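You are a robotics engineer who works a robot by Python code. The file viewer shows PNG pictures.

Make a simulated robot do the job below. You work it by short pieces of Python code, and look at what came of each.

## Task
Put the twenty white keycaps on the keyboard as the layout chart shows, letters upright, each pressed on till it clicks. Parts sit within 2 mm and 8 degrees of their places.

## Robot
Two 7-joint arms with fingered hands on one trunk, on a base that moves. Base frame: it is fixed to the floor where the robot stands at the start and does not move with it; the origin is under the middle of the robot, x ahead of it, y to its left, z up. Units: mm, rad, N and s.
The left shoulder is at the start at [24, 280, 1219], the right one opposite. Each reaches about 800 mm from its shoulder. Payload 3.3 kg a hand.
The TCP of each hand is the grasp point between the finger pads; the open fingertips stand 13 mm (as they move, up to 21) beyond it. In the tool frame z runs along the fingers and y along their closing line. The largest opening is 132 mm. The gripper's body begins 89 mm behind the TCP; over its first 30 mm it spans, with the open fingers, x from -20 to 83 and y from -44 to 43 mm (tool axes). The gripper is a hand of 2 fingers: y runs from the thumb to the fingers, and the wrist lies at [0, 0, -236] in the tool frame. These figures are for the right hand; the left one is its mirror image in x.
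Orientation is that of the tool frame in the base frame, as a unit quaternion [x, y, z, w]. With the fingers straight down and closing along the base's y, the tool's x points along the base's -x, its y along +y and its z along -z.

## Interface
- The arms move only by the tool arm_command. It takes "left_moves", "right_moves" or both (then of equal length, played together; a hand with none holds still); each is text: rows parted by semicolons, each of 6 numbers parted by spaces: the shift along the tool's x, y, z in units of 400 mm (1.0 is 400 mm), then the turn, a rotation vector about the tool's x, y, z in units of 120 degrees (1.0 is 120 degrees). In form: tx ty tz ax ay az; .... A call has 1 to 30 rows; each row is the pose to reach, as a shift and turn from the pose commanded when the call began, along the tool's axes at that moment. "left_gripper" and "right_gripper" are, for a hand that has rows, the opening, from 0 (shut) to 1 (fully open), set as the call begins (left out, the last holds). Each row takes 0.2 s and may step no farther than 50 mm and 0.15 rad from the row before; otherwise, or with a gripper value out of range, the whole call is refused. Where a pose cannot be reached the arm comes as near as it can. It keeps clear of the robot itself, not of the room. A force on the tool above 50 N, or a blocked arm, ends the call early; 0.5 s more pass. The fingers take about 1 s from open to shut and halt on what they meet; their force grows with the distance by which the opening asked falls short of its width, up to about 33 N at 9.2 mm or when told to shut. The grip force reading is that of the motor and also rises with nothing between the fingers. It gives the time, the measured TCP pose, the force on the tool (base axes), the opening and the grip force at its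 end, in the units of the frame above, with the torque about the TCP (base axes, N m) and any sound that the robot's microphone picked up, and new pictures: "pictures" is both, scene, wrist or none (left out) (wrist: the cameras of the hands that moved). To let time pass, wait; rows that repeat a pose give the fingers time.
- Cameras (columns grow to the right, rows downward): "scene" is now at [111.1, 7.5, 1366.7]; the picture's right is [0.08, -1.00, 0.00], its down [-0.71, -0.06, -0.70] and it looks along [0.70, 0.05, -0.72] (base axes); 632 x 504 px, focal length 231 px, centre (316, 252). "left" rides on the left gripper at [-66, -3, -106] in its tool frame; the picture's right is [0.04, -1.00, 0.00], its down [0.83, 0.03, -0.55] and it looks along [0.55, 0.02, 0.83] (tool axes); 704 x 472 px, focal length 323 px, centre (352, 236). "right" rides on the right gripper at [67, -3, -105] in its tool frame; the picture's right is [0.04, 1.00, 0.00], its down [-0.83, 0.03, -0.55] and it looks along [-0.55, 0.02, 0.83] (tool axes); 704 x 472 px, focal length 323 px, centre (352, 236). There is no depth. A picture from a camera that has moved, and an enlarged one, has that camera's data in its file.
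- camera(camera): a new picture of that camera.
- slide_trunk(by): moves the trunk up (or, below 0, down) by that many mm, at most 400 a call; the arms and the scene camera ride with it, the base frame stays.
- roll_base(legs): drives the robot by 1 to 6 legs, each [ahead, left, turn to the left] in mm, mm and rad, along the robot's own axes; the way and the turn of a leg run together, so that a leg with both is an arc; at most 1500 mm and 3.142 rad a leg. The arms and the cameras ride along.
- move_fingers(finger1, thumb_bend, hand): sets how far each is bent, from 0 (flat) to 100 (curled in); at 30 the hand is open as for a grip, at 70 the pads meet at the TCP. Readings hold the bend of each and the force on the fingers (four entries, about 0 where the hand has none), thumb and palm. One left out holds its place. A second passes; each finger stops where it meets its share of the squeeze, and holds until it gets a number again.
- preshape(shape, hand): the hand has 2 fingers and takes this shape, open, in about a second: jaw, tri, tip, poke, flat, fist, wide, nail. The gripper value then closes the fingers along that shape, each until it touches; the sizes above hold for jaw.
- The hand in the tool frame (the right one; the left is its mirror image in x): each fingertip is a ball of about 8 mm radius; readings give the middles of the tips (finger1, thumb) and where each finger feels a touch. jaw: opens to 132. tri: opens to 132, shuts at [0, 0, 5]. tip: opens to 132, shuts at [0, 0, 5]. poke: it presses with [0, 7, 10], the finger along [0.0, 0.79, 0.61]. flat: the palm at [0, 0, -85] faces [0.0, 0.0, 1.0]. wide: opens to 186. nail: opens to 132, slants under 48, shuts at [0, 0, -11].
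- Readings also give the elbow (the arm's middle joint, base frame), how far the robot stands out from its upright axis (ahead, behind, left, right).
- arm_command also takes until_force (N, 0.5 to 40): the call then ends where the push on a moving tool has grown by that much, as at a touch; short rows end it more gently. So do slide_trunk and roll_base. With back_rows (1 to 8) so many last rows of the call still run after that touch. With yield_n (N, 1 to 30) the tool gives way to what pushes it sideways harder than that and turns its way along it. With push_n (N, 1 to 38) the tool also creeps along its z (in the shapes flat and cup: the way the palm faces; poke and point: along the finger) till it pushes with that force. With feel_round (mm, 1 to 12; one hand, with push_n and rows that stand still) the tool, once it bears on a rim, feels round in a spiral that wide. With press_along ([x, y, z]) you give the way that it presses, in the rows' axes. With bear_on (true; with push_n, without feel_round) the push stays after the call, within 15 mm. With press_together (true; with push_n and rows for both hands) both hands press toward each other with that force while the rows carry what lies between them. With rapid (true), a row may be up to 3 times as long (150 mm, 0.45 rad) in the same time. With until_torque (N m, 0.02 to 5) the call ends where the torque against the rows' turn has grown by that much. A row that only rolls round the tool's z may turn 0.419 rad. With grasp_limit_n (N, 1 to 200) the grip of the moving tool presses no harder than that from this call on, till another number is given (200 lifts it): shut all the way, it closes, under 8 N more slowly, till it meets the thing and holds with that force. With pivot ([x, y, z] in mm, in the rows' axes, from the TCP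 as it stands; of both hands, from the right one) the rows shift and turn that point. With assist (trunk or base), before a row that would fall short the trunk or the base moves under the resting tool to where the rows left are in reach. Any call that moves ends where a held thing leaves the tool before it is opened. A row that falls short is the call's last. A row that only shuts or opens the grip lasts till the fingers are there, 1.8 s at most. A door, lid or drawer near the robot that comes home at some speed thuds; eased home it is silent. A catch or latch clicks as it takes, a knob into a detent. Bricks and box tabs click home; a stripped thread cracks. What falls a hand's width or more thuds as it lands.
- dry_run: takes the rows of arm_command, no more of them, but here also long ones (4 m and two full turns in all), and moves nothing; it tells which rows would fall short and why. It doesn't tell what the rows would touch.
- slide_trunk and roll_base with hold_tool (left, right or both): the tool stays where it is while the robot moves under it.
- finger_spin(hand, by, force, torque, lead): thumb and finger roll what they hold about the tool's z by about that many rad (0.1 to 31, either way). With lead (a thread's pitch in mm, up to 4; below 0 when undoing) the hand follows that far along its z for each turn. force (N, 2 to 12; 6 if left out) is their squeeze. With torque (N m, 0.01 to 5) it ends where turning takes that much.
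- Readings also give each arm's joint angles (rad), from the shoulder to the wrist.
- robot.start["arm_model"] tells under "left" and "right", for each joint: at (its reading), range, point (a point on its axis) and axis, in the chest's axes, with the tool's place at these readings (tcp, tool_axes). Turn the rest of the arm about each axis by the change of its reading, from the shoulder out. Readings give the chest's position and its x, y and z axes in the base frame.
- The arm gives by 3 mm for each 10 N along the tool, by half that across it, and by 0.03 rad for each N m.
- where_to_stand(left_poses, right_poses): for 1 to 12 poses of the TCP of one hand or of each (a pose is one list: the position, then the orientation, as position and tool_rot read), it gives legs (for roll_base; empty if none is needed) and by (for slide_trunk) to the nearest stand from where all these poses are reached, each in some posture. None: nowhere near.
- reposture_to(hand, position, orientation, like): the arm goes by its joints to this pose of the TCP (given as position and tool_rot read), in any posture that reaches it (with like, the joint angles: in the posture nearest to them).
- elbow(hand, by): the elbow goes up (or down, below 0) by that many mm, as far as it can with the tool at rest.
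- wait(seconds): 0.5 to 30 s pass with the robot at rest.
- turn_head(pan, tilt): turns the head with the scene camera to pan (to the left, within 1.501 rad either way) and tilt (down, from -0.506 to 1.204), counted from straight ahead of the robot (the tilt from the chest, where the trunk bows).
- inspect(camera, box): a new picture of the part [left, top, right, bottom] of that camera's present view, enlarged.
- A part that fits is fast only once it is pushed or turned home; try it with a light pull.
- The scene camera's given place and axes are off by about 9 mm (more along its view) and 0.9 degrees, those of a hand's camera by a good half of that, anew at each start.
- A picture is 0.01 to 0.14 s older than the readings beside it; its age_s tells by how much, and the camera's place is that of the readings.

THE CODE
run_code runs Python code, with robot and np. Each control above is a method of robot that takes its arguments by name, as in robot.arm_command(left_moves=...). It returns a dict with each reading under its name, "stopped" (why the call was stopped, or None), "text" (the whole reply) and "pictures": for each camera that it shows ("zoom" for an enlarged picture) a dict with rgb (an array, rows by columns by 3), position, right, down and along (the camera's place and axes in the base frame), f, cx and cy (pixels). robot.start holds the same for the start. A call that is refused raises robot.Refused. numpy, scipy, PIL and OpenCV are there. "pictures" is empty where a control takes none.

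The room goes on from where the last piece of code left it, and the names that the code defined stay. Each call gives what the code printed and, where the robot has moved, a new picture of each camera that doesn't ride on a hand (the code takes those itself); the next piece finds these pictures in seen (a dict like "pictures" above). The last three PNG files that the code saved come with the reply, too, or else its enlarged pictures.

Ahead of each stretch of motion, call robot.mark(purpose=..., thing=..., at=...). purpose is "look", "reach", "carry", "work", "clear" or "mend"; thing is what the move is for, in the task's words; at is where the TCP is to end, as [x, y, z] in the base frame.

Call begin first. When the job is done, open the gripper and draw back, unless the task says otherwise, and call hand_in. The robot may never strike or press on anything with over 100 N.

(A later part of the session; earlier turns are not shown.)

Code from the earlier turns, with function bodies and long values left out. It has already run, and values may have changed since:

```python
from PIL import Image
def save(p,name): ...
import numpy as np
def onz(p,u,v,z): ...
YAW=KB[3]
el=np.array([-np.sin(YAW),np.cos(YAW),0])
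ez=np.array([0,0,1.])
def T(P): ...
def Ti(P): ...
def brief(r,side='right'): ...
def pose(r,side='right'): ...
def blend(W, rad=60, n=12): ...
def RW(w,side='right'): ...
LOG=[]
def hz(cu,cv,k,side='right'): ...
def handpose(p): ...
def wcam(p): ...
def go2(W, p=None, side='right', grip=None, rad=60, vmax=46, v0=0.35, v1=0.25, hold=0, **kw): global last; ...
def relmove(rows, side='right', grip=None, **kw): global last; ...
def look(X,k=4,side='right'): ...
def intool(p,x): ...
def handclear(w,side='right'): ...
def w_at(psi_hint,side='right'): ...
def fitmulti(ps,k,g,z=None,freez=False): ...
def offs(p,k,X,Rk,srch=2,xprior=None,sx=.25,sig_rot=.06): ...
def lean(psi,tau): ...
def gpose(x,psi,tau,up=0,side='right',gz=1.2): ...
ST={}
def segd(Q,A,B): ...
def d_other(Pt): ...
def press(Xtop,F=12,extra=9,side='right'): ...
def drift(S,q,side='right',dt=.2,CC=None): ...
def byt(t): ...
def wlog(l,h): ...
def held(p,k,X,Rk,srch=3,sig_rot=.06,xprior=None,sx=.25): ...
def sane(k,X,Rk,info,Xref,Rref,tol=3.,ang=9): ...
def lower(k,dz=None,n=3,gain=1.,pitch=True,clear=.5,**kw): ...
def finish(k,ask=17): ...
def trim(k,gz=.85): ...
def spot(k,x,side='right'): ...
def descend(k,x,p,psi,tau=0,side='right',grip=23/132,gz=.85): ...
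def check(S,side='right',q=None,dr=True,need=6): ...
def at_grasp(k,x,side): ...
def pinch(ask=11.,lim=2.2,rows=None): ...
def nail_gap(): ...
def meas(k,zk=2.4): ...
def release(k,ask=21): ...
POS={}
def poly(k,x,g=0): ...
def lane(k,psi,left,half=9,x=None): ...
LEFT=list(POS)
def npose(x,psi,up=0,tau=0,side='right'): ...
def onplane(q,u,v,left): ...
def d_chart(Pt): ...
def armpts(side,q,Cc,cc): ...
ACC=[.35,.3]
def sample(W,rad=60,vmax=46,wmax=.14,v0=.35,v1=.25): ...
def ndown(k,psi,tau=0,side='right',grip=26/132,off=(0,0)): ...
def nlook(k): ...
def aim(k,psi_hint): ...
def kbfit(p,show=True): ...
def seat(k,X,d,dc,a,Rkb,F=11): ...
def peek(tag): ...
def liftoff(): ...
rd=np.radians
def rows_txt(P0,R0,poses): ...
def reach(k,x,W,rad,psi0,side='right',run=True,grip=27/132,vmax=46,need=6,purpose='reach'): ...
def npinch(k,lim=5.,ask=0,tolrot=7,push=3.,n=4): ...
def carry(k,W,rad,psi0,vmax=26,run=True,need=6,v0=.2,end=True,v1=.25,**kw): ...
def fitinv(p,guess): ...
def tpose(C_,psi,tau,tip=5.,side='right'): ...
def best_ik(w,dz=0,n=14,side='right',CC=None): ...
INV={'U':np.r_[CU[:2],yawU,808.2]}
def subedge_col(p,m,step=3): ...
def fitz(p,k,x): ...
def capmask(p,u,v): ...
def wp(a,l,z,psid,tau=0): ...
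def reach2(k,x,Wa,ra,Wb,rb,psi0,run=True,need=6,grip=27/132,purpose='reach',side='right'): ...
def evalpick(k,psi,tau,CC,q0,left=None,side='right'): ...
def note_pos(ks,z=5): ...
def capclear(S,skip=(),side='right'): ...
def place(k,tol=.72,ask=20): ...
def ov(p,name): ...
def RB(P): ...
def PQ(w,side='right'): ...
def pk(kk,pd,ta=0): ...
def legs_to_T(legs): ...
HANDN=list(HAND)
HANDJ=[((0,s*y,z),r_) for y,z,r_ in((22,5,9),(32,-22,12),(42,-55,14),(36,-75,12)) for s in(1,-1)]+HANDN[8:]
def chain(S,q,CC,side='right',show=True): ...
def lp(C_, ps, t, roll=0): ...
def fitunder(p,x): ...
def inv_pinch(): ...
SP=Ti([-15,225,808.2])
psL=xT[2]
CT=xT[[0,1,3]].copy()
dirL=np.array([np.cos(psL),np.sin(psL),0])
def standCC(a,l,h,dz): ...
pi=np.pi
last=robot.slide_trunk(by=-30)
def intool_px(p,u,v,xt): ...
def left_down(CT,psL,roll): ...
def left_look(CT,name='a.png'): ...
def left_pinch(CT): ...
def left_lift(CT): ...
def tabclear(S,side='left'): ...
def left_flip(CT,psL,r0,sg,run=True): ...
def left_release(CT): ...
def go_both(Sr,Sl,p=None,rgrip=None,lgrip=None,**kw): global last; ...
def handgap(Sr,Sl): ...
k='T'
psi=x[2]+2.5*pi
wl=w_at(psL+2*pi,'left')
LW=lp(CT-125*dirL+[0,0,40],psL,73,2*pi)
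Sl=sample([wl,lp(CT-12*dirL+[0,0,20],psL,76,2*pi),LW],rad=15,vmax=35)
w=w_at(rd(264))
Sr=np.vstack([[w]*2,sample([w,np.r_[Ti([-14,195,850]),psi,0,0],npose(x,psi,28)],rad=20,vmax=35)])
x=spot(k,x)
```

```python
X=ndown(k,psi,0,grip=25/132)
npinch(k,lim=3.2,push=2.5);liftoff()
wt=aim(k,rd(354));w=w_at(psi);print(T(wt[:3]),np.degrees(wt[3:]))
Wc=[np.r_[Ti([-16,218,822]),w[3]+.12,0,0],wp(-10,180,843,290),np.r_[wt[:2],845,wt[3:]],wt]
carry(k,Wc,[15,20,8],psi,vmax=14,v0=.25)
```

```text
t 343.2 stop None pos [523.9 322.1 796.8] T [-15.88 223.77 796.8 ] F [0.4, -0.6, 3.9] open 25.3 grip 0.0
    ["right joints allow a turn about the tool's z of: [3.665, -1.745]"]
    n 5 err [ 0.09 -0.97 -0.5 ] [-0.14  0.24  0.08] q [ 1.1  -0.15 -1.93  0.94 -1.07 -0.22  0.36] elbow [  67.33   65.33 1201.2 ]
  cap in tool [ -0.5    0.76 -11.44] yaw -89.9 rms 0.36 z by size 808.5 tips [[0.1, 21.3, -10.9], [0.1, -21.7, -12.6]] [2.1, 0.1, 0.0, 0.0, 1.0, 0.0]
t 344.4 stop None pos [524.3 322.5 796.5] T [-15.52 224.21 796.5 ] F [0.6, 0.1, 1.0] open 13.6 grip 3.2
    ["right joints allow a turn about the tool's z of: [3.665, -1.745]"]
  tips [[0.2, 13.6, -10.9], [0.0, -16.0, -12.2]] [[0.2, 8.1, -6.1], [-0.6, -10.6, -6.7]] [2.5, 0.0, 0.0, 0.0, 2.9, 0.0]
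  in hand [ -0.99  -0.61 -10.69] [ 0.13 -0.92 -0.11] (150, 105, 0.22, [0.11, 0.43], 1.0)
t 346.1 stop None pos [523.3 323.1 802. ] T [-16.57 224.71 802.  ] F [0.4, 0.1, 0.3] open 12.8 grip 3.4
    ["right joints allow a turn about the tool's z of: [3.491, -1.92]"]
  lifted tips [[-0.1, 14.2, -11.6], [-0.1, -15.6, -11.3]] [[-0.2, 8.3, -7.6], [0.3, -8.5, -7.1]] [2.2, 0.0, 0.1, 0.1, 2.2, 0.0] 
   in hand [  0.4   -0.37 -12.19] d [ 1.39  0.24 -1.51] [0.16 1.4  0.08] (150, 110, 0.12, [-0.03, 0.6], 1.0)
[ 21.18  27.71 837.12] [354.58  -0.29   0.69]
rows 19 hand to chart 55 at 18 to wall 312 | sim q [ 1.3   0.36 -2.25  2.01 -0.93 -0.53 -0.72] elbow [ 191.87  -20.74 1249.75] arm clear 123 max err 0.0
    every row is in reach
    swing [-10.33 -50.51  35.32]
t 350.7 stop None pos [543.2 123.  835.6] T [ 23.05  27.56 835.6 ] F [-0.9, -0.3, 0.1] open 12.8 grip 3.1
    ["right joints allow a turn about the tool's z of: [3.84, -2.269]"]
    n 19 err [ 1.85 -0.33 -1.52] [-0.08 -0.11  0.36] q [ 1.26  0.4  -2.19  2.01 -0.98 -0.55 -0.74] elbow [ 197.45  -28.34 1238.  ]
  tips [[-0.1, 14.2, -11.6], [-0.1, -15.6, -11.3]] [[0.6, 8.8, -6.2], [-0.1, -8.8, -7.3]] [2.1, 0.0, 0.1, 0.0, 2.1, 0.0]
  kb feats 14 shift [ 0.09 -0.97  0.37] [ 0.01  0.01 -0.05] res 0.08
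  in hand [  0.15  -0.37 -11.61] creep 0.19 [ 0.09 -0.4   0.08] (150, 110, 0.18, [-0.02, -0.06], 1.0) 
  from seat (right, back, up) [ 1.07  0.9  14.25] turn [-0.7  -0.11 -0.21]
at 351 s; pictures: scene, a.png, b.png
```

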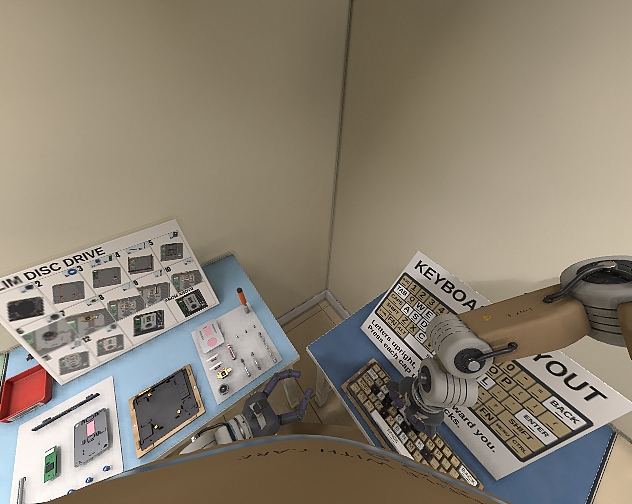

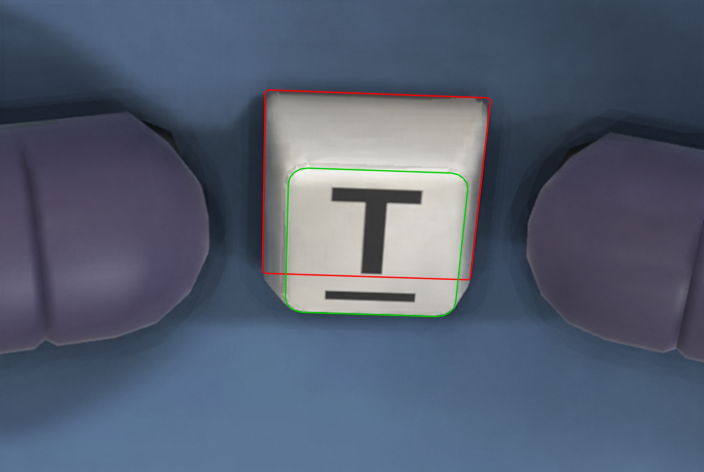

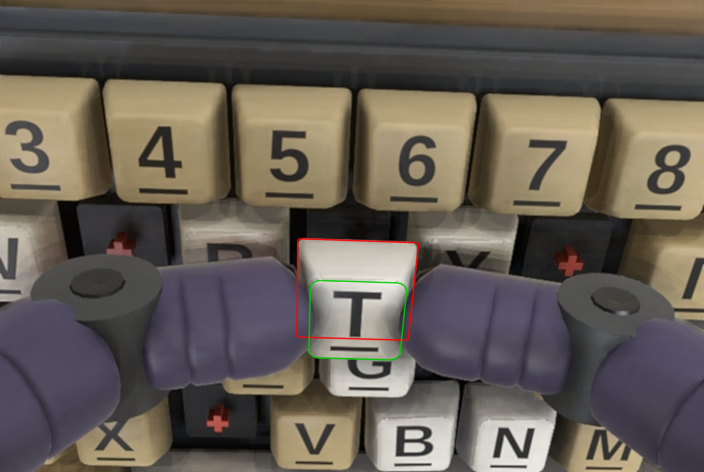

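```python
place(k)
```

```text
aim dz 10.8 shift [-0.75 -0.99  3.43] turn [-0.    0.   -0.21]
t 351.8 stop None pos [540.2 124.6 832.9] T [ 19.91  28.86 832.9 ] F [-0.2, 0.3, -0.5] open 12.8 grip 3.0
    ["right joints allow a turn about the tool's z of: [3.84, -2.269]"]
  tips [[-0.1, 14.2, -11.6], [-0.1, -15.6, -11.3]] [[-0.6, 8.0, -6.2], [0.0, -8.9, -7.6]] [2.1, 0.0, 0.0, 0.0, 2.2, 0.1]
  kb feats 17 shift [-0.9   0.24  0.13] [ 0.13  0.03 -0.03] res 0.08
  in hand [  0.19  -0.37 -11.66] creep 0.01 [-0.07  0.05 -0.05] (150, 110, 0.17, [-0.02, 0.07], 1.0) 
  from seat (right, back, up) [-2.05 -0.75 11.32] turn [-0.73 -0.23 -0.13]
  aim dz 10.6 shift [0.69 1.83 0.73] turn [-0.    0.   -0.12]
t 352.3 stop None pos [541.1 123.2 833.1] T [ 20.94  27.55 833.1 ] F [0.1, 0.9, 0.4] open 12.8 grip 3.3
    ["right joints allow a turn about the tool's z of: [3.84, -2.269]"]
  tips [[-0.1, 14.2, -11.6], [-0.1, -15.6, -11.3]] [[0.2, 7.8, -5.9], [0.2, -9.2, -6.5]] [2.2, 0.1, 0.1, 0.0, 2.1, 0.0]
  kb feats 17 shift [0.44 0.2  0.02] [ 0.03  0.02 -0.02] res 0.08
  in hand [  0.2   -0.37 -11.67] creep 0.0 [0.09 0.01 0.02] (150, 110, 0.17, [-0.02, 0.06], 1.0) 
  from seat (right, back, up) [ 0.06 -0.24 10.91] turn [-0.74 -0.21  0.28]
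  gap 1.4
t 353.3 stop None pos [541.2 123.4 833.2] T [ 21.02  27.76 833.2 ] F [-1.0, 1.2, 0.2] open 19.0 grip 0.1
    ["right joints allow a turn about the tool's z of: [3.84, -2.269]"]
  tips [[0.5, 18.4, -11.9], [-0.6, -18.2, -12.5]] None
  kb feats 17 shift [ 0.27  0.06 -0.  ] [0.08 0.03 0.06] res 0.05
  in tool [ 0.67 -0.26 -2.23] (150, 119, 0.09, [-0.17, -0.38], 0.99) | top from seat [0.13 0.38 1.54] if centred [0.16 0.02 0.98] turn [-0.1   0.15  0.25]
t 353.8 stop None pos [541.5 121.5 835.7] T [ 21.51  25.9  835.7 ] F [-0.9, 0.0, 1.0] open 18.9 grip 0.1
    ["right joints allow a turn about the tool's z of: [3.84, -2.269]"]
t 356.6 stop stopped in row 7 (right hand): the force on the tool changed by as much as was asked; the commanded pose now lies on the row's line, as far along as the tool got pos [541.1 121.2 829.4] T [ 21.14  25.56 829.4 ] F [0.4, 1.5, 1.3] open 0.0 grip 14.8
    ["right joints allow a turn about the tool's z of: [3.84, -2.269]", 'heard: snap', "stopped in row 7 (right hand): the force on the tool changed by as much as was asked; the commanded pose now lies on the row's line, as far along as the tool got"]
  CLICK T 12
at 357 s; pictures: scene, b.png, a.png
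```

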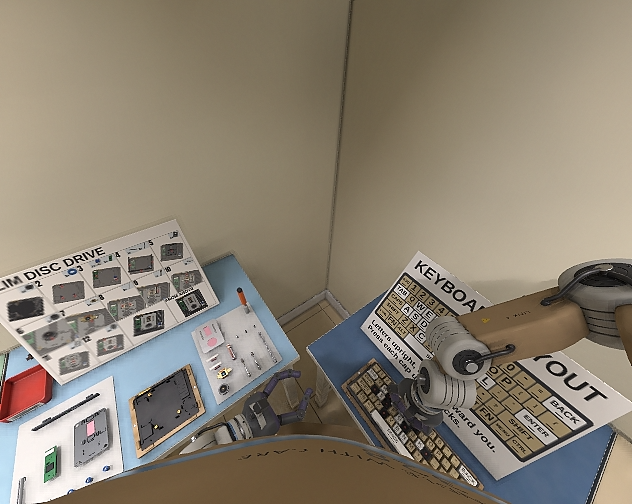

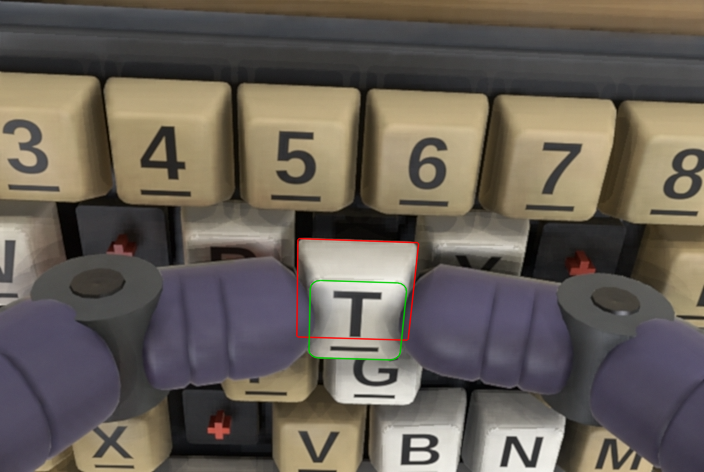

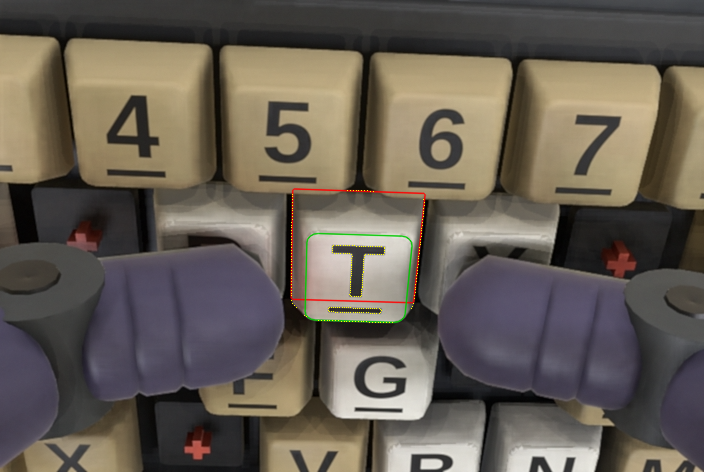

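```python
VZ=[99.]
def sample(W,rad=60,vmax=46,wmax=.14,v0=.35,v1=.25):
    B=blend(W,rad);d=np.diff(B,axis=0);vz=7.5 if vmax<=24 and v0<.3 else 99
    ds=np.maximum(np.maximum(np.linalg.norm(d[:,:3],axis=1)/vmax,np.abs(d[:,2])/vz),np.linalg.norm(d[:,3:],axis=1)/wmax);s=np.r_[0,np.cumsum(ds)];L=s[-1]
    for n in range(1,200):
        i=np.arange(n);st=np.minimum(1,np.minimum(v0+min(ACC[0],v0*1.1)*i,v1+min(ACC[1],v1*1.3)*(n-1-i)))
        if st.sum()>=L:break
    ss=np.cumsum(st)*L/st.sum()
    return np.array([[np.interp(v,s,B[:,k]) for k in range(6)] for v in ss])
k='U';xU=INV['U'].copy();xU[2]=YAW;psi=YAW+2*pi;w=w_at(psi);xo=xU.copy();xo[:2]-=1.*el[:2]
W=[np.r_[w[:2],854,w[3],0,0],wp(35,-215,856,354.3),np.r_[Ti([86,-238,842]),psi,0,0],npose(xo,psi,28)]
check(sample([w]+W,rad=[15,40,10]));print(handclear(npose(xU,psi)));assert ST['ok']
robot.mark(purpose='mend',thing='keycap U',at=[float(xU[0]),float(xU[1]),798.])
r=go2(W,p=hz(0,0,1),grip=28/132,rad=[15,40,10],psi0=psi,grasp_limit_n=15)
HU=look(xU[[0,1,3]],5);xU,xs,rms,im=fitunder(HU,xU);Image.fromarray(im).save('a.png');print(T(xU[[0,1,3]]),np.degrees(xU[2]-YAW),xs[3],rms)
```

```text
rows 10 hand to chart 23 at 9 to wall 243 | sim q [ 0.91  1.45 -2.37  2.16 -0.14 -0.66 -2.09] elbow [ 199.82 -331.33 1290.26] arm clear 95 max err 0.0
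    every row is in reach
(np.float64(14.438147117817486), np.float64(242.78929529148104))
t 359.1 stop None pos [ 584.1 -148.5  822.3] T [  90.64 -238.55  822.3 ] F [-0.1, -0.1, -0.9] open 26.2 grip 0.2
    ["right joints allow a turn about the tool's z of: [5.061, -0.873]"]
    n 10 err [-0.7  -1.27 -3.3 ] [ 0.07  0.46 -0.02] q [ 0.64  1.47 -2.1   2.15 -0.14 -0.65 -2.13] elbow [ 194.72 -340.14 1288.6 ]
[  91.55 -236.99  808.04] -0.3049257593410521 807.6555754347478 0.40839776891871793
at 359 s; pictures: scene, a.png
```

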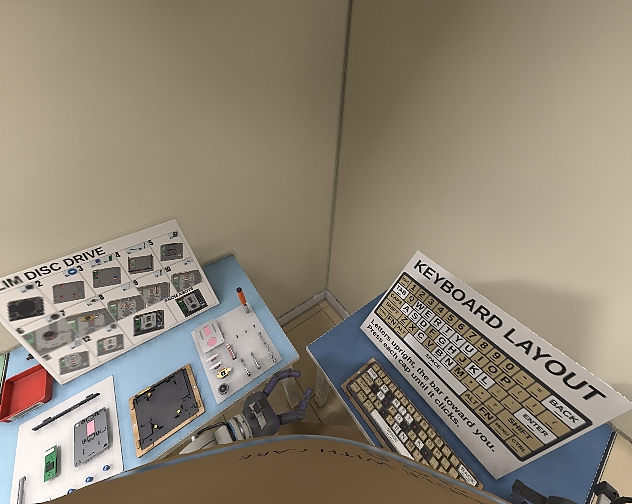

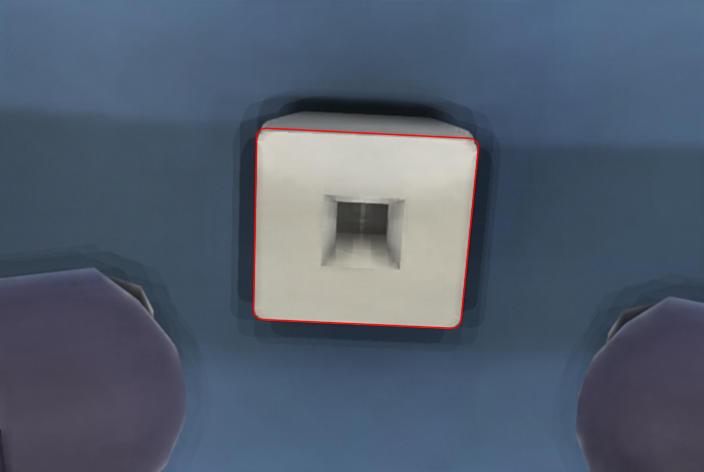

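```python
psi=xU[2]+2*pi;r=go2([npose(xU,psi,-.8)],p=HU,grip=27/132,vmax=5,v0=1,v1=.5,psi0=psi,until_force=2.5);f=r['right_finger forces'];print(f,r.get('right_touch'))
H2=hz(352,240,4.5);x2,xs,rms,im=fitunder(H2,xU);X,Rk=intool(H2,x2);print(X,rms,xs[3]);assert np.abs(X[:2]).max()<3
if X[2]>-9.9:r=relmove([[X[0],0,(X[2]+10.6)*.8]]*2,push_n=2.3);print(r['right_finger forces'])
inv_pinch()
```

```text
t 360.8 stop None pos [ 586.9 -147.   798.6] T [  93.28 -236.78  798.6 ] F [-0.4, -0.2, -1.0] open 27.7 grip 0.0
    ["right joints allow a turn about the tool's z of: [5.061, -0.873]"]
    n 6 err [1.74 0.03 1.8 ] [-0.08  0.11 -0.12] q [ 0.61  1.38 -2.1   2.06 -0.09 -0.64 -2.11] elbow [ 199.56 -324.18 1267.5 ]
[0.1, 0.0, 0.0, 0.1, 0.0, 0.0] None
[-1.88 -0.15 -9.81] 0.17529652253068662 808.2767217124493
t 361.3 stop None pos [ 585.6 -147.9  796.1] T [  92.07 -237.81  796.1 ] F [0.6, 0.7, 0.7] open 27.9 grip 0.1
    ["right joints allow a turn about the tool's z of: [5.061, -0.873]"]
[0.8, 0.0, 0.1, 0.0, 0.0, 0.1]
t 362.9 stop None pos [ 585.3 -147.5  795.9] T [  91.74 -237.44  795.9 ] F [-0.7, -0.1, 1.6] open 14.9 grip 2.8
    ["right joints allow a turn about the tool's z of: [5.061, -0.873]"]
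  tips [[0.6, 13.7, -11.0], [-0.2, -17.2, -12.7]] [[0.0, 9.3, -9.1], [0.6, -10.9, -9.5]] [4.0, 0.0, 0.0, 0.0, 3.2, 0.0]
t 364.5 stop None pos [ 583.9 -148.2  801.6] T [  90.41 -238.27  801.6 ] F [0.5, -0.6, 0.0] open 14.6 grip 3.8
    ["right joints allow a turn about the tool's z of: [5.061, -0.873]"]
  tips [[0.4, 14.3, -11.1], [-0.2, -17.2, -12.7]] [[-0.4, 8.5, -10.7], [0.3, -9.4, -10.6]] [2.4, 0.1, 0.0, 0.0, 2.6, 0.0]
at 365 s; pictures: scene, a.png, b.png
```

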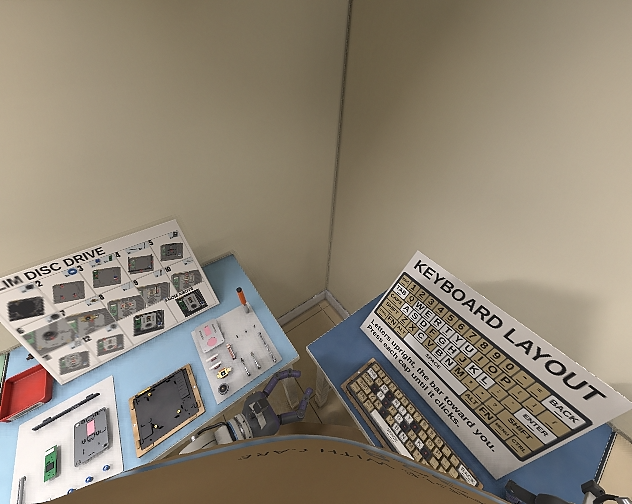

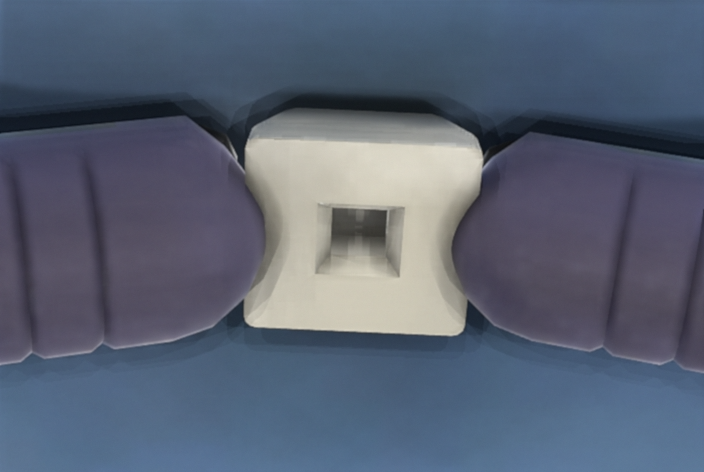

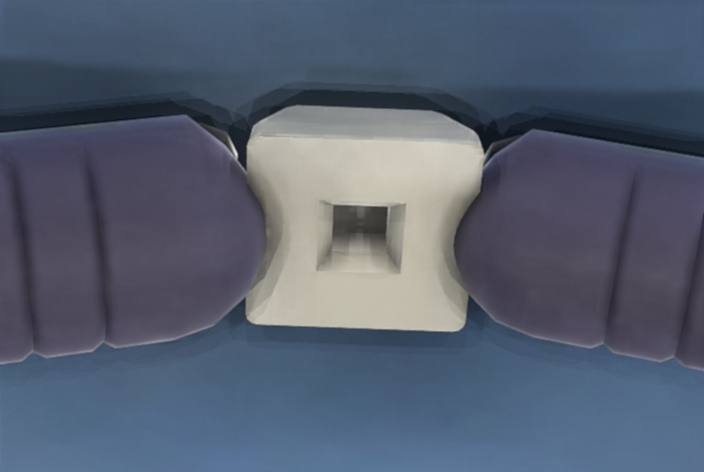

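```python
w=w_at(psi);W=[wp(62,-230,818,354.3),wp(52,-185,843,354.3),wp(48,10,844,354.3)]
S=sample([w]+W,rad=[15,25],vmax=17,v0=.2);check(S);assert ST['ok'];print(drift(np.vstack([w,S]),last['right_joint angles']))
robot.mark(purpose='mend',thing='keycap U',at=[float(SP[0]),float(SP[1]),798.])
r=go2(W,p=ST['A'],rad=[15,25],vmax=17,v0=.2,psi0=psi);assert not r['stopped'];print(r['right_fingertips'],r.get('right_touch'),r['right_finger forces']);ST['A']=hz(352,240,4.5);save(ST['A'],'a.png')
```

```text
rows 21 hand to chart 18 at 0 to wall 246 | sim q [ 1.08  0.6  -1.87  2.03 -1.21 -0.62 -0.89] elbow [ 210.46  -96.66 1211.63] arm clear 82 max err 0.0
    every row is in reach
[-105.81  -26.52   80.53]
t 369.1 stop None pos [568.1 104.4 841.9] T [ 49.67  11.52 841.9 ] F [-0.3, -0.3, 0.7] open 14.6 grip 2.9
    ["right joints allow a turn about the tool's z of: [3.84, -2.269]"]
    n 21 err [ 1.81  1.35 -2.1 ] [-0.37 -0.45  0.14] q [ 1.07  0.61 -1.87  2.04 -1.21 -0.62 -0.88] elbow [ 213.45  -94.18 1210.7 ]
[[0.1, 13.6, -10.6], [-0.2, -17.2, -12.7]] [[-0.8, 7.7, -10.9], [-0.1, -10.2, -11.2]] [2.8, 0.0, 0.1, 0.0, 2.8, 0.0]
at 369 s; pictures: scene, a.png
```

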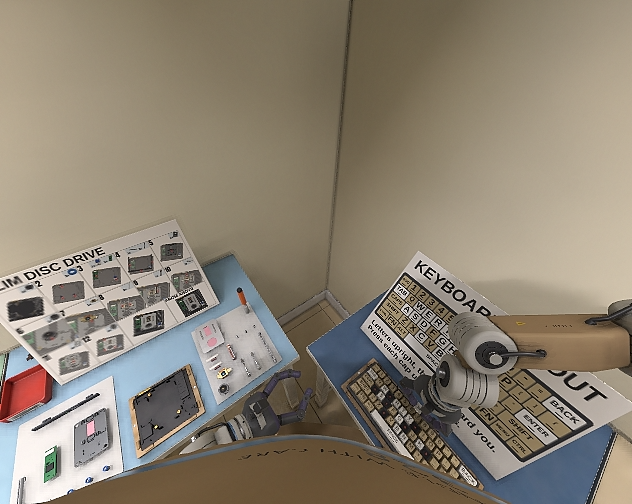

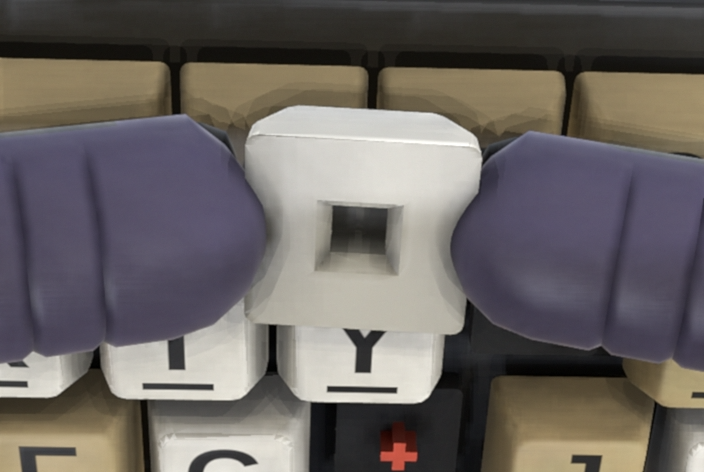

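```python
w=w_at(psi);ps2=psi+rd(3.5);SP=Ti([-15,226,808.2])
W=[np.r_[Ti([0,205,845]),ps2,0,0],np.r_[SP[:2],832,ps2,0,0],npose(SP,ps2,5)]
S=sample([w]+W,rad=[25,10],vmax=17,v0=.25);check(S);assert ST['ok'];print(drift(np.vstack([w,S]),last['right_joint angles']),handgap(S,[w_at(psL+2*pi,'left')]).min())
r=go2(W,p=ST['A'],rad=[25,10],vmax=17,v0=.25,psi0=psi);assert not r['stopped'];print(r.get('right_touch'))
r=relmove([[0,0,z] for z in(2,4,6,8,10)],until_force=1.2);print(r['right_finger forces'])
robot.mark(purpose='clear',thing='keycap U',at=[float(v) for v in Ti([15,85,845])])
r=relmove([[0,0,0],[0,0,-1]],grip=28/132)
H2=hz(352,240,4.5);xU,xs,rms,im=fitunder(H2,np.r_[SP[:2],YAW+.06,808.2]);Image.fromarray(im).save('a.png');print(T(xU[[0,1,3]]),np.degrees(xU[2]-YAW),xs[3],rms)
```

```text
rows 21 hand to chart 35 at 0 to wall 285 | sim q [ 1.08 -0.16 -1.87  0.89 -1.1  -0.25 -1.25] elbow [  60.45   65.55 1200.92] arm clear 88 max err 0.0
    every row is in reach
[38.03 -9.69 52.22] 105.0
t 374.2 stop None pos [524.1 324.5 802.5] T [-15.91 226.18 802.5 ] F [-0.2, 0.6, 1.0] open 14.6 grip 2.9
    ["right joints allow a turn about the tool's z of: [4.363, -1.92]"]
    n 21 err [-0.89  0.27 -0.1 ] [0.2  0.12 0.11] q [ 1.09 -0.15 -1.86  0.93 -1.11 -0.27 -1.24] elbow [  66.96   66.   1200.7 ]
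[[-0.2, 7.8, -11.4], [0.3, -9.8, -11.0]]
t 375.6 stop stopped in row 5 (right hand): the force on the tool changed by as much as was asked; the commanded pose now lies on the row's line, as far along as the tool got pos [525.  324.4 796.8] T [-15.01 226.17 796.8 ] F [-0.1, 0.4, 1.2] open 15.0 grip 2.9
    ["right joints allow a turn about the tool's z of: [4.189, -1.92]", "stopped in row 5 (right hand): the force on the tool changed by as much as was asked; the commanded pose now lies on the row's line, as far along as the tool got"]
[3.3, 0.0, 0.0, 0.0, 3.5, 0.0]
t 377.1 stop None pos [523.9 323.3 797.3] T [-15.99 224.97 797.3 ] F [0.6, -0.3, 0.5] open 30.1 grip 0.7
    ["right joints allow a turn about the tool's z of: [4.189, -1.92]"]
[-14.19 226.62 808.22] 3.1146166039865992 808.2552095950499 1.0075623286538686
at 377 s; pictures: scene, a.png
```

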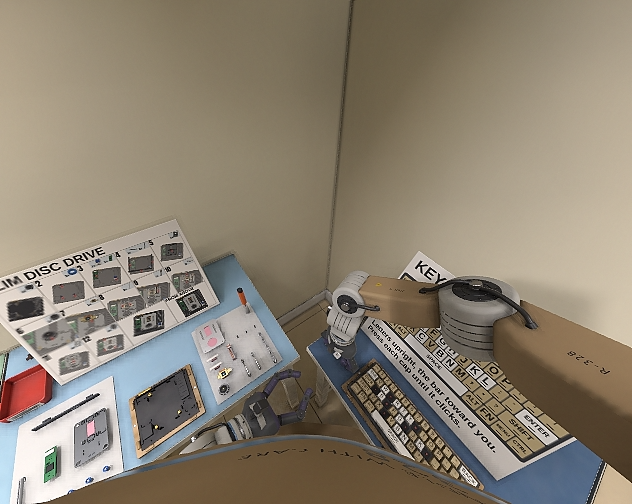

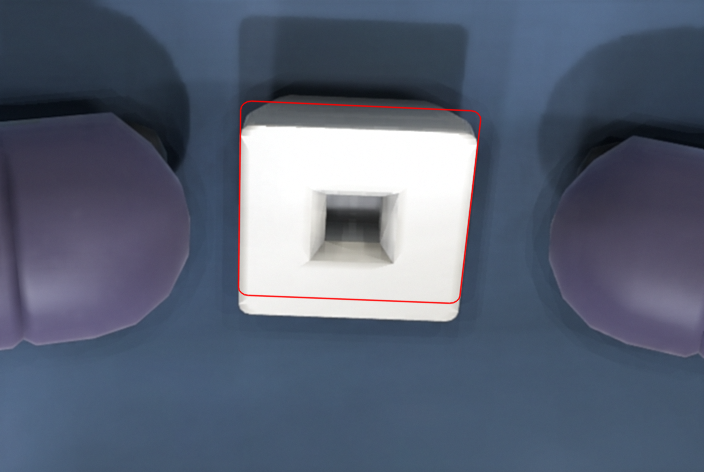

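```python
CT=onz(wcam(H2),355,227.5,808.2);psL=xU[2];dirL=np.array([np.cos(psL),np.sin(psL),0]);print(T(CT))
w=w_at(psi);Sr=sample([w,np.r_[w[:2],850,w[3]-.15,0,0],wp(15,85,848,264)],rad=20)
wl=w_at(psL+2*pi,'left');Sl=sample([wl,lp(CT-25*dirL+[0,0,36],psL,74,2*pi),lp(CT-6*dirL+[0,0,22],psL,75,2*pi)],rad=15,vmax=30);Sl=np.vstack([[wl]*max(0,len(Sr)-len(Sl)),Sl])
print(handgap(Sr,Sl),tabclear(Sl));check(Sr,dr=False);assert ST['ok'] and handgap(Sr,Sl).min()>20
robot.mark(purpose='mend',thing='keycap U',at=[float(v) for v in CT])
go_both(Sr,Sl,p=H2)
Hs=left_down(CT,psL,2*pi);save(robot.inspect(camera='left',box=[264,150,440,268])['pictures']['zoom'],'b.png')
```

```text
[-16.15 226.41 808.2 ]
[102.  99.  98.  98.  98. 100. 103. 106. 103.  96.  90.  85.  85.  85.  85.] 21.2
rows 15 hand to chart 54 at 14 to wall 340 | sim q [ 0.95  0.37 -1.59  1.8  -1.45 -0.62  0.71] elbow [ 165.71  -45.23 1177.16] arm clear 76 max err 0.0
every row is in reach
t 381.4 stop None pos [542.6 179.8 847.2] T [ 16.83  84.02 847.2 ] F [0.7, 0.5, 0.5] open 27.8 grip 0.0
    ["left joints allow a turn about the tool's z of: [5.76, -1.92]", "right joints allow a turn about the tool's z of: [2.269, -4.014]"]
  left at [-26.44 223.93 829.6 ] [-0.024, 0.136, -0.932, 1.187, 0.105, 0.241, 1.679]
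t 383.5 stop stopped in row 7 (left hand): the force on the tool changed by as much as was asked; the commanded pose now lies on the row's line, as far along as the tool got pos [518.9 325.9 809.3] T [-21.23 227.06 809.3 ] F [-1.9, 0.2, 1.5] open 28.5 grip 0.0
    ["left joints allow a turn about the tool's z of: [5.934, -1.92]", "stopped in row 7 (left hand): the force on the tool changed by as much as was asked; the commanded pose now lies on the row's line, as far along as the tool got"]
    n 7 err [-0.17  0.93  2.81] [-0.18 -0.16 -0.04] q [ 0.02  0.08 -0.92  1.    0.08  0.35  1.69] elbow [-452.55  205.83 1043.7 ]
[[0.4, 21.6, 5.5], [0.4, -23.0, 4.7]] [[7.3, 21.6, 7.4], [7.5, -24.5, 8.8]] [0.6, 0.0, 0.0, 0.0, 1.3, 0.0]
  tips [array([-17.1, 248.9, 807.5]), array([-15.6, 204.3, 807.7])] middle - cap [-0.2  0.2 -0.6]
at 384 s; pictures: scene, a.png, b.png
```

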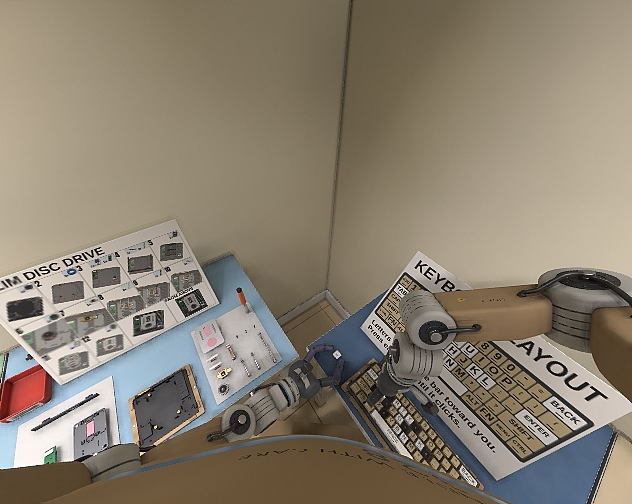

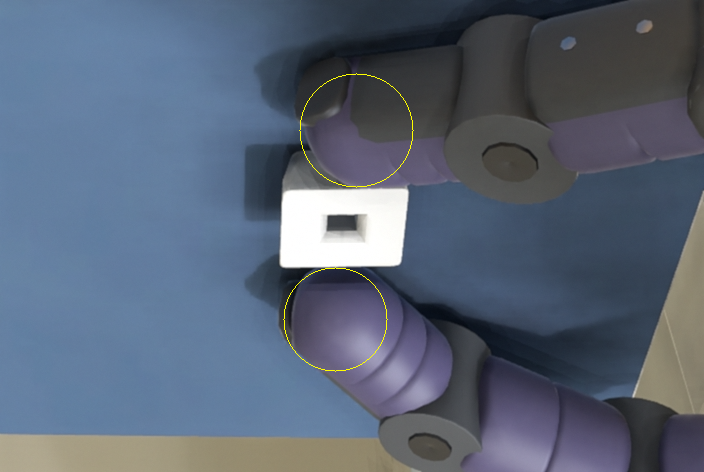

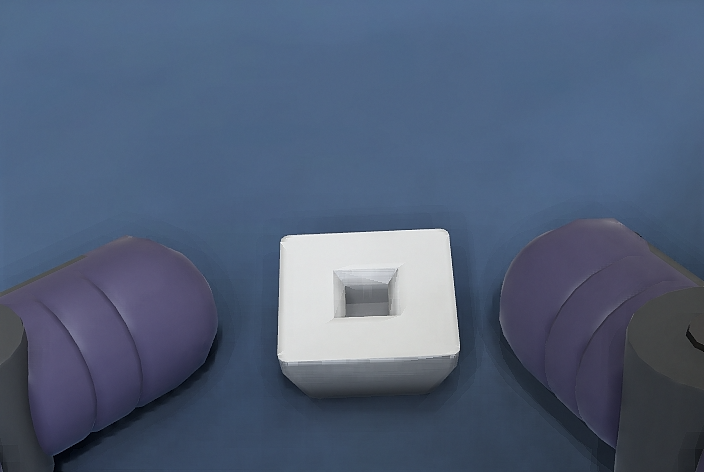

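```python
r=relmove([[0,0,0]]*4,side='left',grip=0,grasp_limit_n=2.6);f=r['left_finger forces'];print(r['left_fingertips'],r.get('left_touch'),f);assert min(f[0],f[4])>1.5
left_lift(CT);f=last['left_finger forces'];assert min(f[0],f[4])>1.5;save(robot.inspect(camera='left',box=[264,150,440,268])['pictures']['zoom'],'a.png')
left_flip(CT,psL,2*pi,-1)
```

```text
t 384.7 stop None pos [519.1 326.1 809.4] T [-21.05 227.28 809.4 ] F [0.6, -1.6, 1.6] open 13.8 grip 2.5
    ["left joints allow a turn about the tool's z of: [5.934, -1.92]"]
[[0.0, 15.8, 5.3], [-0.4, -14.4, 4.7]] [[1.1, 10.5, 4.1], [1.5, -11.7, 6.6]] [2.8, 0.0, 0.0, 0.0, 4.0, 0.0]
t 386.7 stop None pos [516.9 327.6 816.6] T [-23.39 228.55 816.6 ] F [-0.3, -0.3, -0.1] open 14.2 grip 2.4
    ["left joints allow a turn about the tool's z of: [5.934, -1.92]"]
[[0.0, 15.8, 5.3], [-0.4, -14.4, 4.7]] [[-1.0, 9.7, 4.2], [-0.1, -7.8, 5.3]] [2.8, 0.1, 0.1, 0.1, 2.8, 0.0]
  tips [array([-19. , 244.6, 815.3]), array([-18.1, 214.4, 815.7])] middle - cap [-2.4  3.1  0.3]
25 clear 5.7 [-58.86   7.9   25.26]
every row is in reach
t 392.0 stop None pos [520.6 324.7 814.6] T [-19.42 226.03 814.6 ] F [-0.5, 0.1, -0.4] open 13.8 grip 1.9
    ["left joints allow a turn about the tool's z of: [2.793, -5.061]"]
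    n 25 err [ 1.58 -0.27 -0.72] [ 0.52  0.22 -0.01] q [ 0.3   0.09 -1.76  0.82  0.8   0.18 -0.73] elbow [-418.94  249.88 1060.2 ]
[[0.0, 15.8, 5.3], [-0.4, -14.4, 4.7]] [[-0.4, 9.7, 4.9], [-1.1, -8.2, 4.3]] [2.4, 0.1, 0.0, 0.0, 2.3, 0.0]
  tips [array([-13.3, 210.6, 813.5]), array([-15.8, 240.7, 813.1])] middle - cap [ 1.6 -0.8 -1.9]
at 392 s; pictures: scene, a.png, b.png
```

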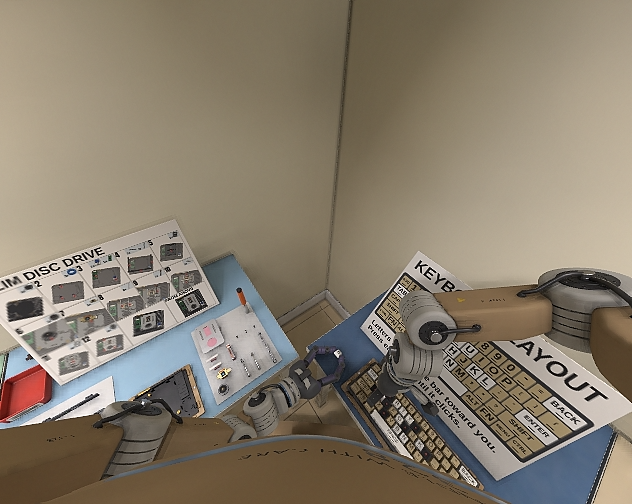

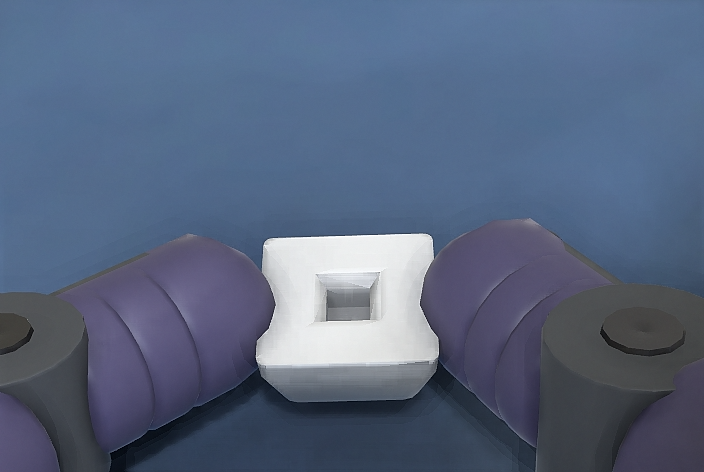

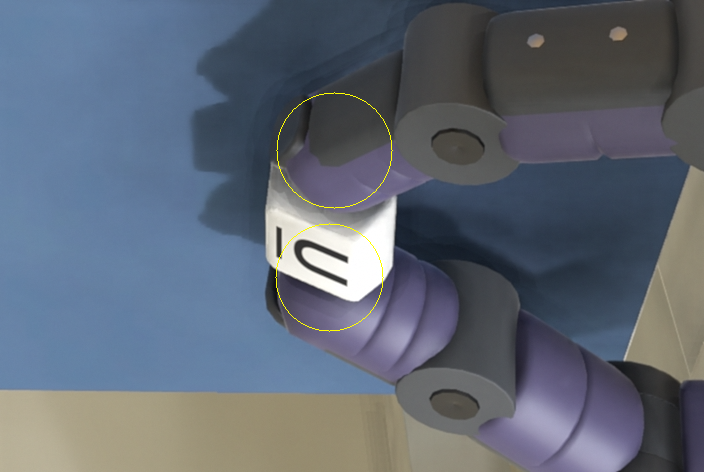

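```python
ST['k']='U';left_release(CT);k='U';del INV['U']
x=np.r_[CT[:2]+1.*dirL[:2],psL+pi/2,808.2];POS[k]=x;LEFT.append(k);psi=x[2]+1.5*pi;print(np.degrees(psi))
wl=w_at(psL+pi,'left');LW=lp(CT-140*dirL+[0,0,70],psL,72,pi);Sl=sample([wl,lp(CT-12*dirL+[0,0,20],psL,76,pi),LW],rad=15,vmax=35)
w=w_at(rd(264));Sr=np.vstack([[w],sample([w,np.r_[Ti([-12,215,853]),psi-.08,0,0],npose(x,psi,28)],rad=15,vmax=35)]);print(handgap(Sr,Sl),tabclear(Sl));check(Sr,dr=False)
assert ST['ok'] and handgap(Sr,Sl).min()>20
robot.mark(purpose='reach',thing='keycap U',at=[float(x[0]),float(x[1]),798.])
go_both(Sr,Sl,p=hz(0,0,1),rgrip=27/132);x=spot(k,x)
```

```text
t 393.0 stop None pos [519.6 324.3 808.2] T [-20.37 225.54 808.2 ] F [-0.4, 0.4, 1.8] open 13.8 grip 2.2
    ["left joints allow a turn about the tool's z of: [2.967, -5.061]"]
[[-1.2, 10.7, 4.8], [-2.5, -10.6, 6.0]] [2.5, 0.0, 0.1, 0.0, 3.4, 0.1]
t 394.5 stop None pos [521.1 323.5 808.4] T [-18.8  224.89 808.4 ] F [-0.1, 0.4, 2.1] open 33.5 grip 2.2
    ["left joints allow a turn about the tool's z of: [2.967, -5.061]"]
[[0.6, 23.1, 4.5], [0.0, -24.2, 4.6]] [None, [-6.6, -23.8, 6.1]]
  tips [array([-12.8, 202.1, 808.1]), array([-15.8, 249.3, 807.2])] middle - cap [ 1.8 -0.7 -0.5]
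357.43015938363624
[ 89.  92.  98. 107. 115. 123. 126. 124. 123. 123. 122. 122. 122. 123. 120. 117.] 8.7
rows 16 hand to chart 52 at 0 to wall 338 | sim q [ 1.29 -0.2  -2.17  1.1  -0.97 -0.02 -0.94] elbow [  68.99   84.13 1245.07] arm clear 105 max err 0.0
every row is in reach
t 395.4 stop stopped in row 3 (left hand): the held thing left the tool; the commanded pose is now the measured one pos [541.8 179.5 847. ] T [ 16.06  83.65 847.  ] F [0.0, -0.2, 0.7] open 27.8 grip 0.0
    ["left joints allow a turn about the tool's z of: [2.793, -5.061]", "right joints allow a turn about the tool's z of: [2.269, -4.014]", 'stopped in row 3 (left hand): the held thing left the tool; the commanded pose is now the measured one']
  left at [-24.74 225.   817.6 ] [0.309, 0.12, -1.784, 0.88, 0.799, 0.143, -0.74]
Traceback (most recent call last):
  File "code193", line 7, in <module>
    go_both(Sr,Sl,p=hz(0,0,1),rgrip=27/132);x=spot(k,x)
    ~~~~~~~^^^^^^^^^^^^^^^^^^^^^^^^^^^^^^^^
  File "code184", line 9, in go_both
    r=robot.arm_command(**a,**kw);last=r;LOG.append(r);brief(r,'right');print('  left at',T(r['left_position']),r['left_joint angles']);assert not r['stopped'];return r
                                                                                                                                               ^^^^^^^^^^^^^^^^
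AssertionError
at 395 s; pictures: scene, b.png, a.png
```

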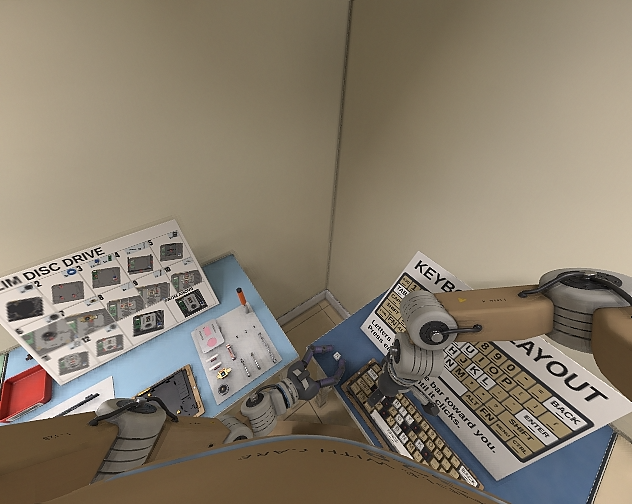

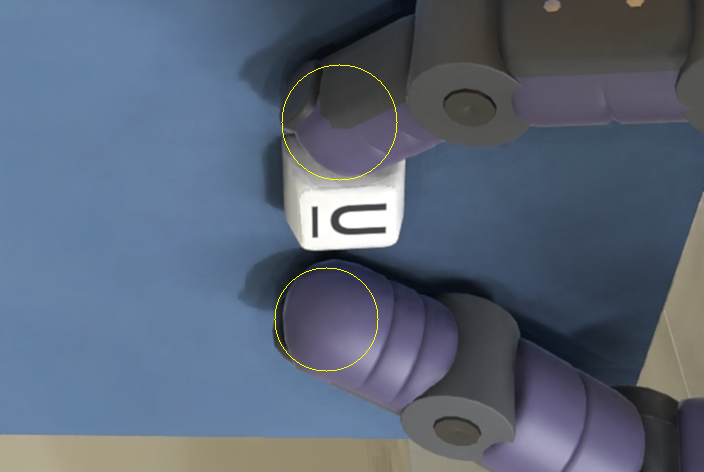

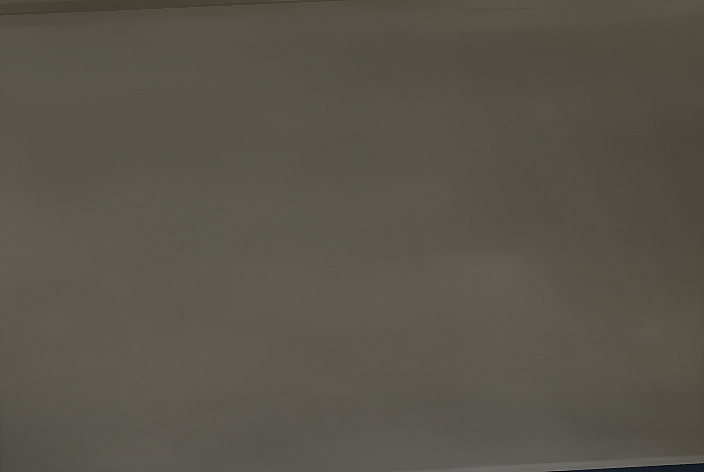

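```python
left_look(CT,'a.png');print(last['left_opening'],last['left_finger forces'])
wl=w_at(psL+pi,'left');Sl=sample([wl,lp(CT-20*dirL+[0,0,24],psL,76,pi),LW],rad=15,vmax=35)
w=w_at(rd(264));Sr=sample([w,np.r_[Ti([-12,215,853]),psi-.08,0,0],npose(x,psi,28)],rad=15,vmax=35);print(handgap(Sr,Sl),tabclear(Sl));check(Sr,dr=False)
assert ST['ok'] and handgap(Sr,Sl).min()>20
go_both(Sr,Sl,p=hz(0,0,1),rgrip=27/132);x=spot(k,x)
```

```text
tips [array([-18.7, 202.4, 816.6]), array([-20.9, 248.6, 817.2])] middle - cap [-3.6 -0.9  8.7]
31.3 [0.0, 0.0, 0.0, 0.0, 0.0, 0.1]
[ 88.  89.  95. 103. 113. 121. 124. 123. 123. 122. 122. 122. 122. 120. 117.] 15.7
rows 15 hand to chart 53 at 0 to wall 340 | sim q [ 1.29 -0.2  -2.17  1.09 -0.97 -0.02 -0.95] elbow [  67.98   83.37 1244.95] arm clear 106 max err 0.0
every row is in reach
t 399.6 stop None pos [524.1 324.5 824.7] T [-15.91 226.18 824.7 ] F [-0.6, 0.0, -0.1] open 27.8 grip 0.1
    ["left joints allow a turn about the tool's z of: [2.094, -4.363]", "right joints allow a turn about the tool's z of: [4.887, -1.396]"]
  left at [-161.83  218.09  878.9 ] [0.307, 0.613, -1.995, 1.712, 0.99, -0.08, -1.084]
  cap [522.67 323.27   1.58 808.2 ] 90.5 z by size 808.2 rms 0.28
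at 400 s; pictures: scene, a.png, c.png
```

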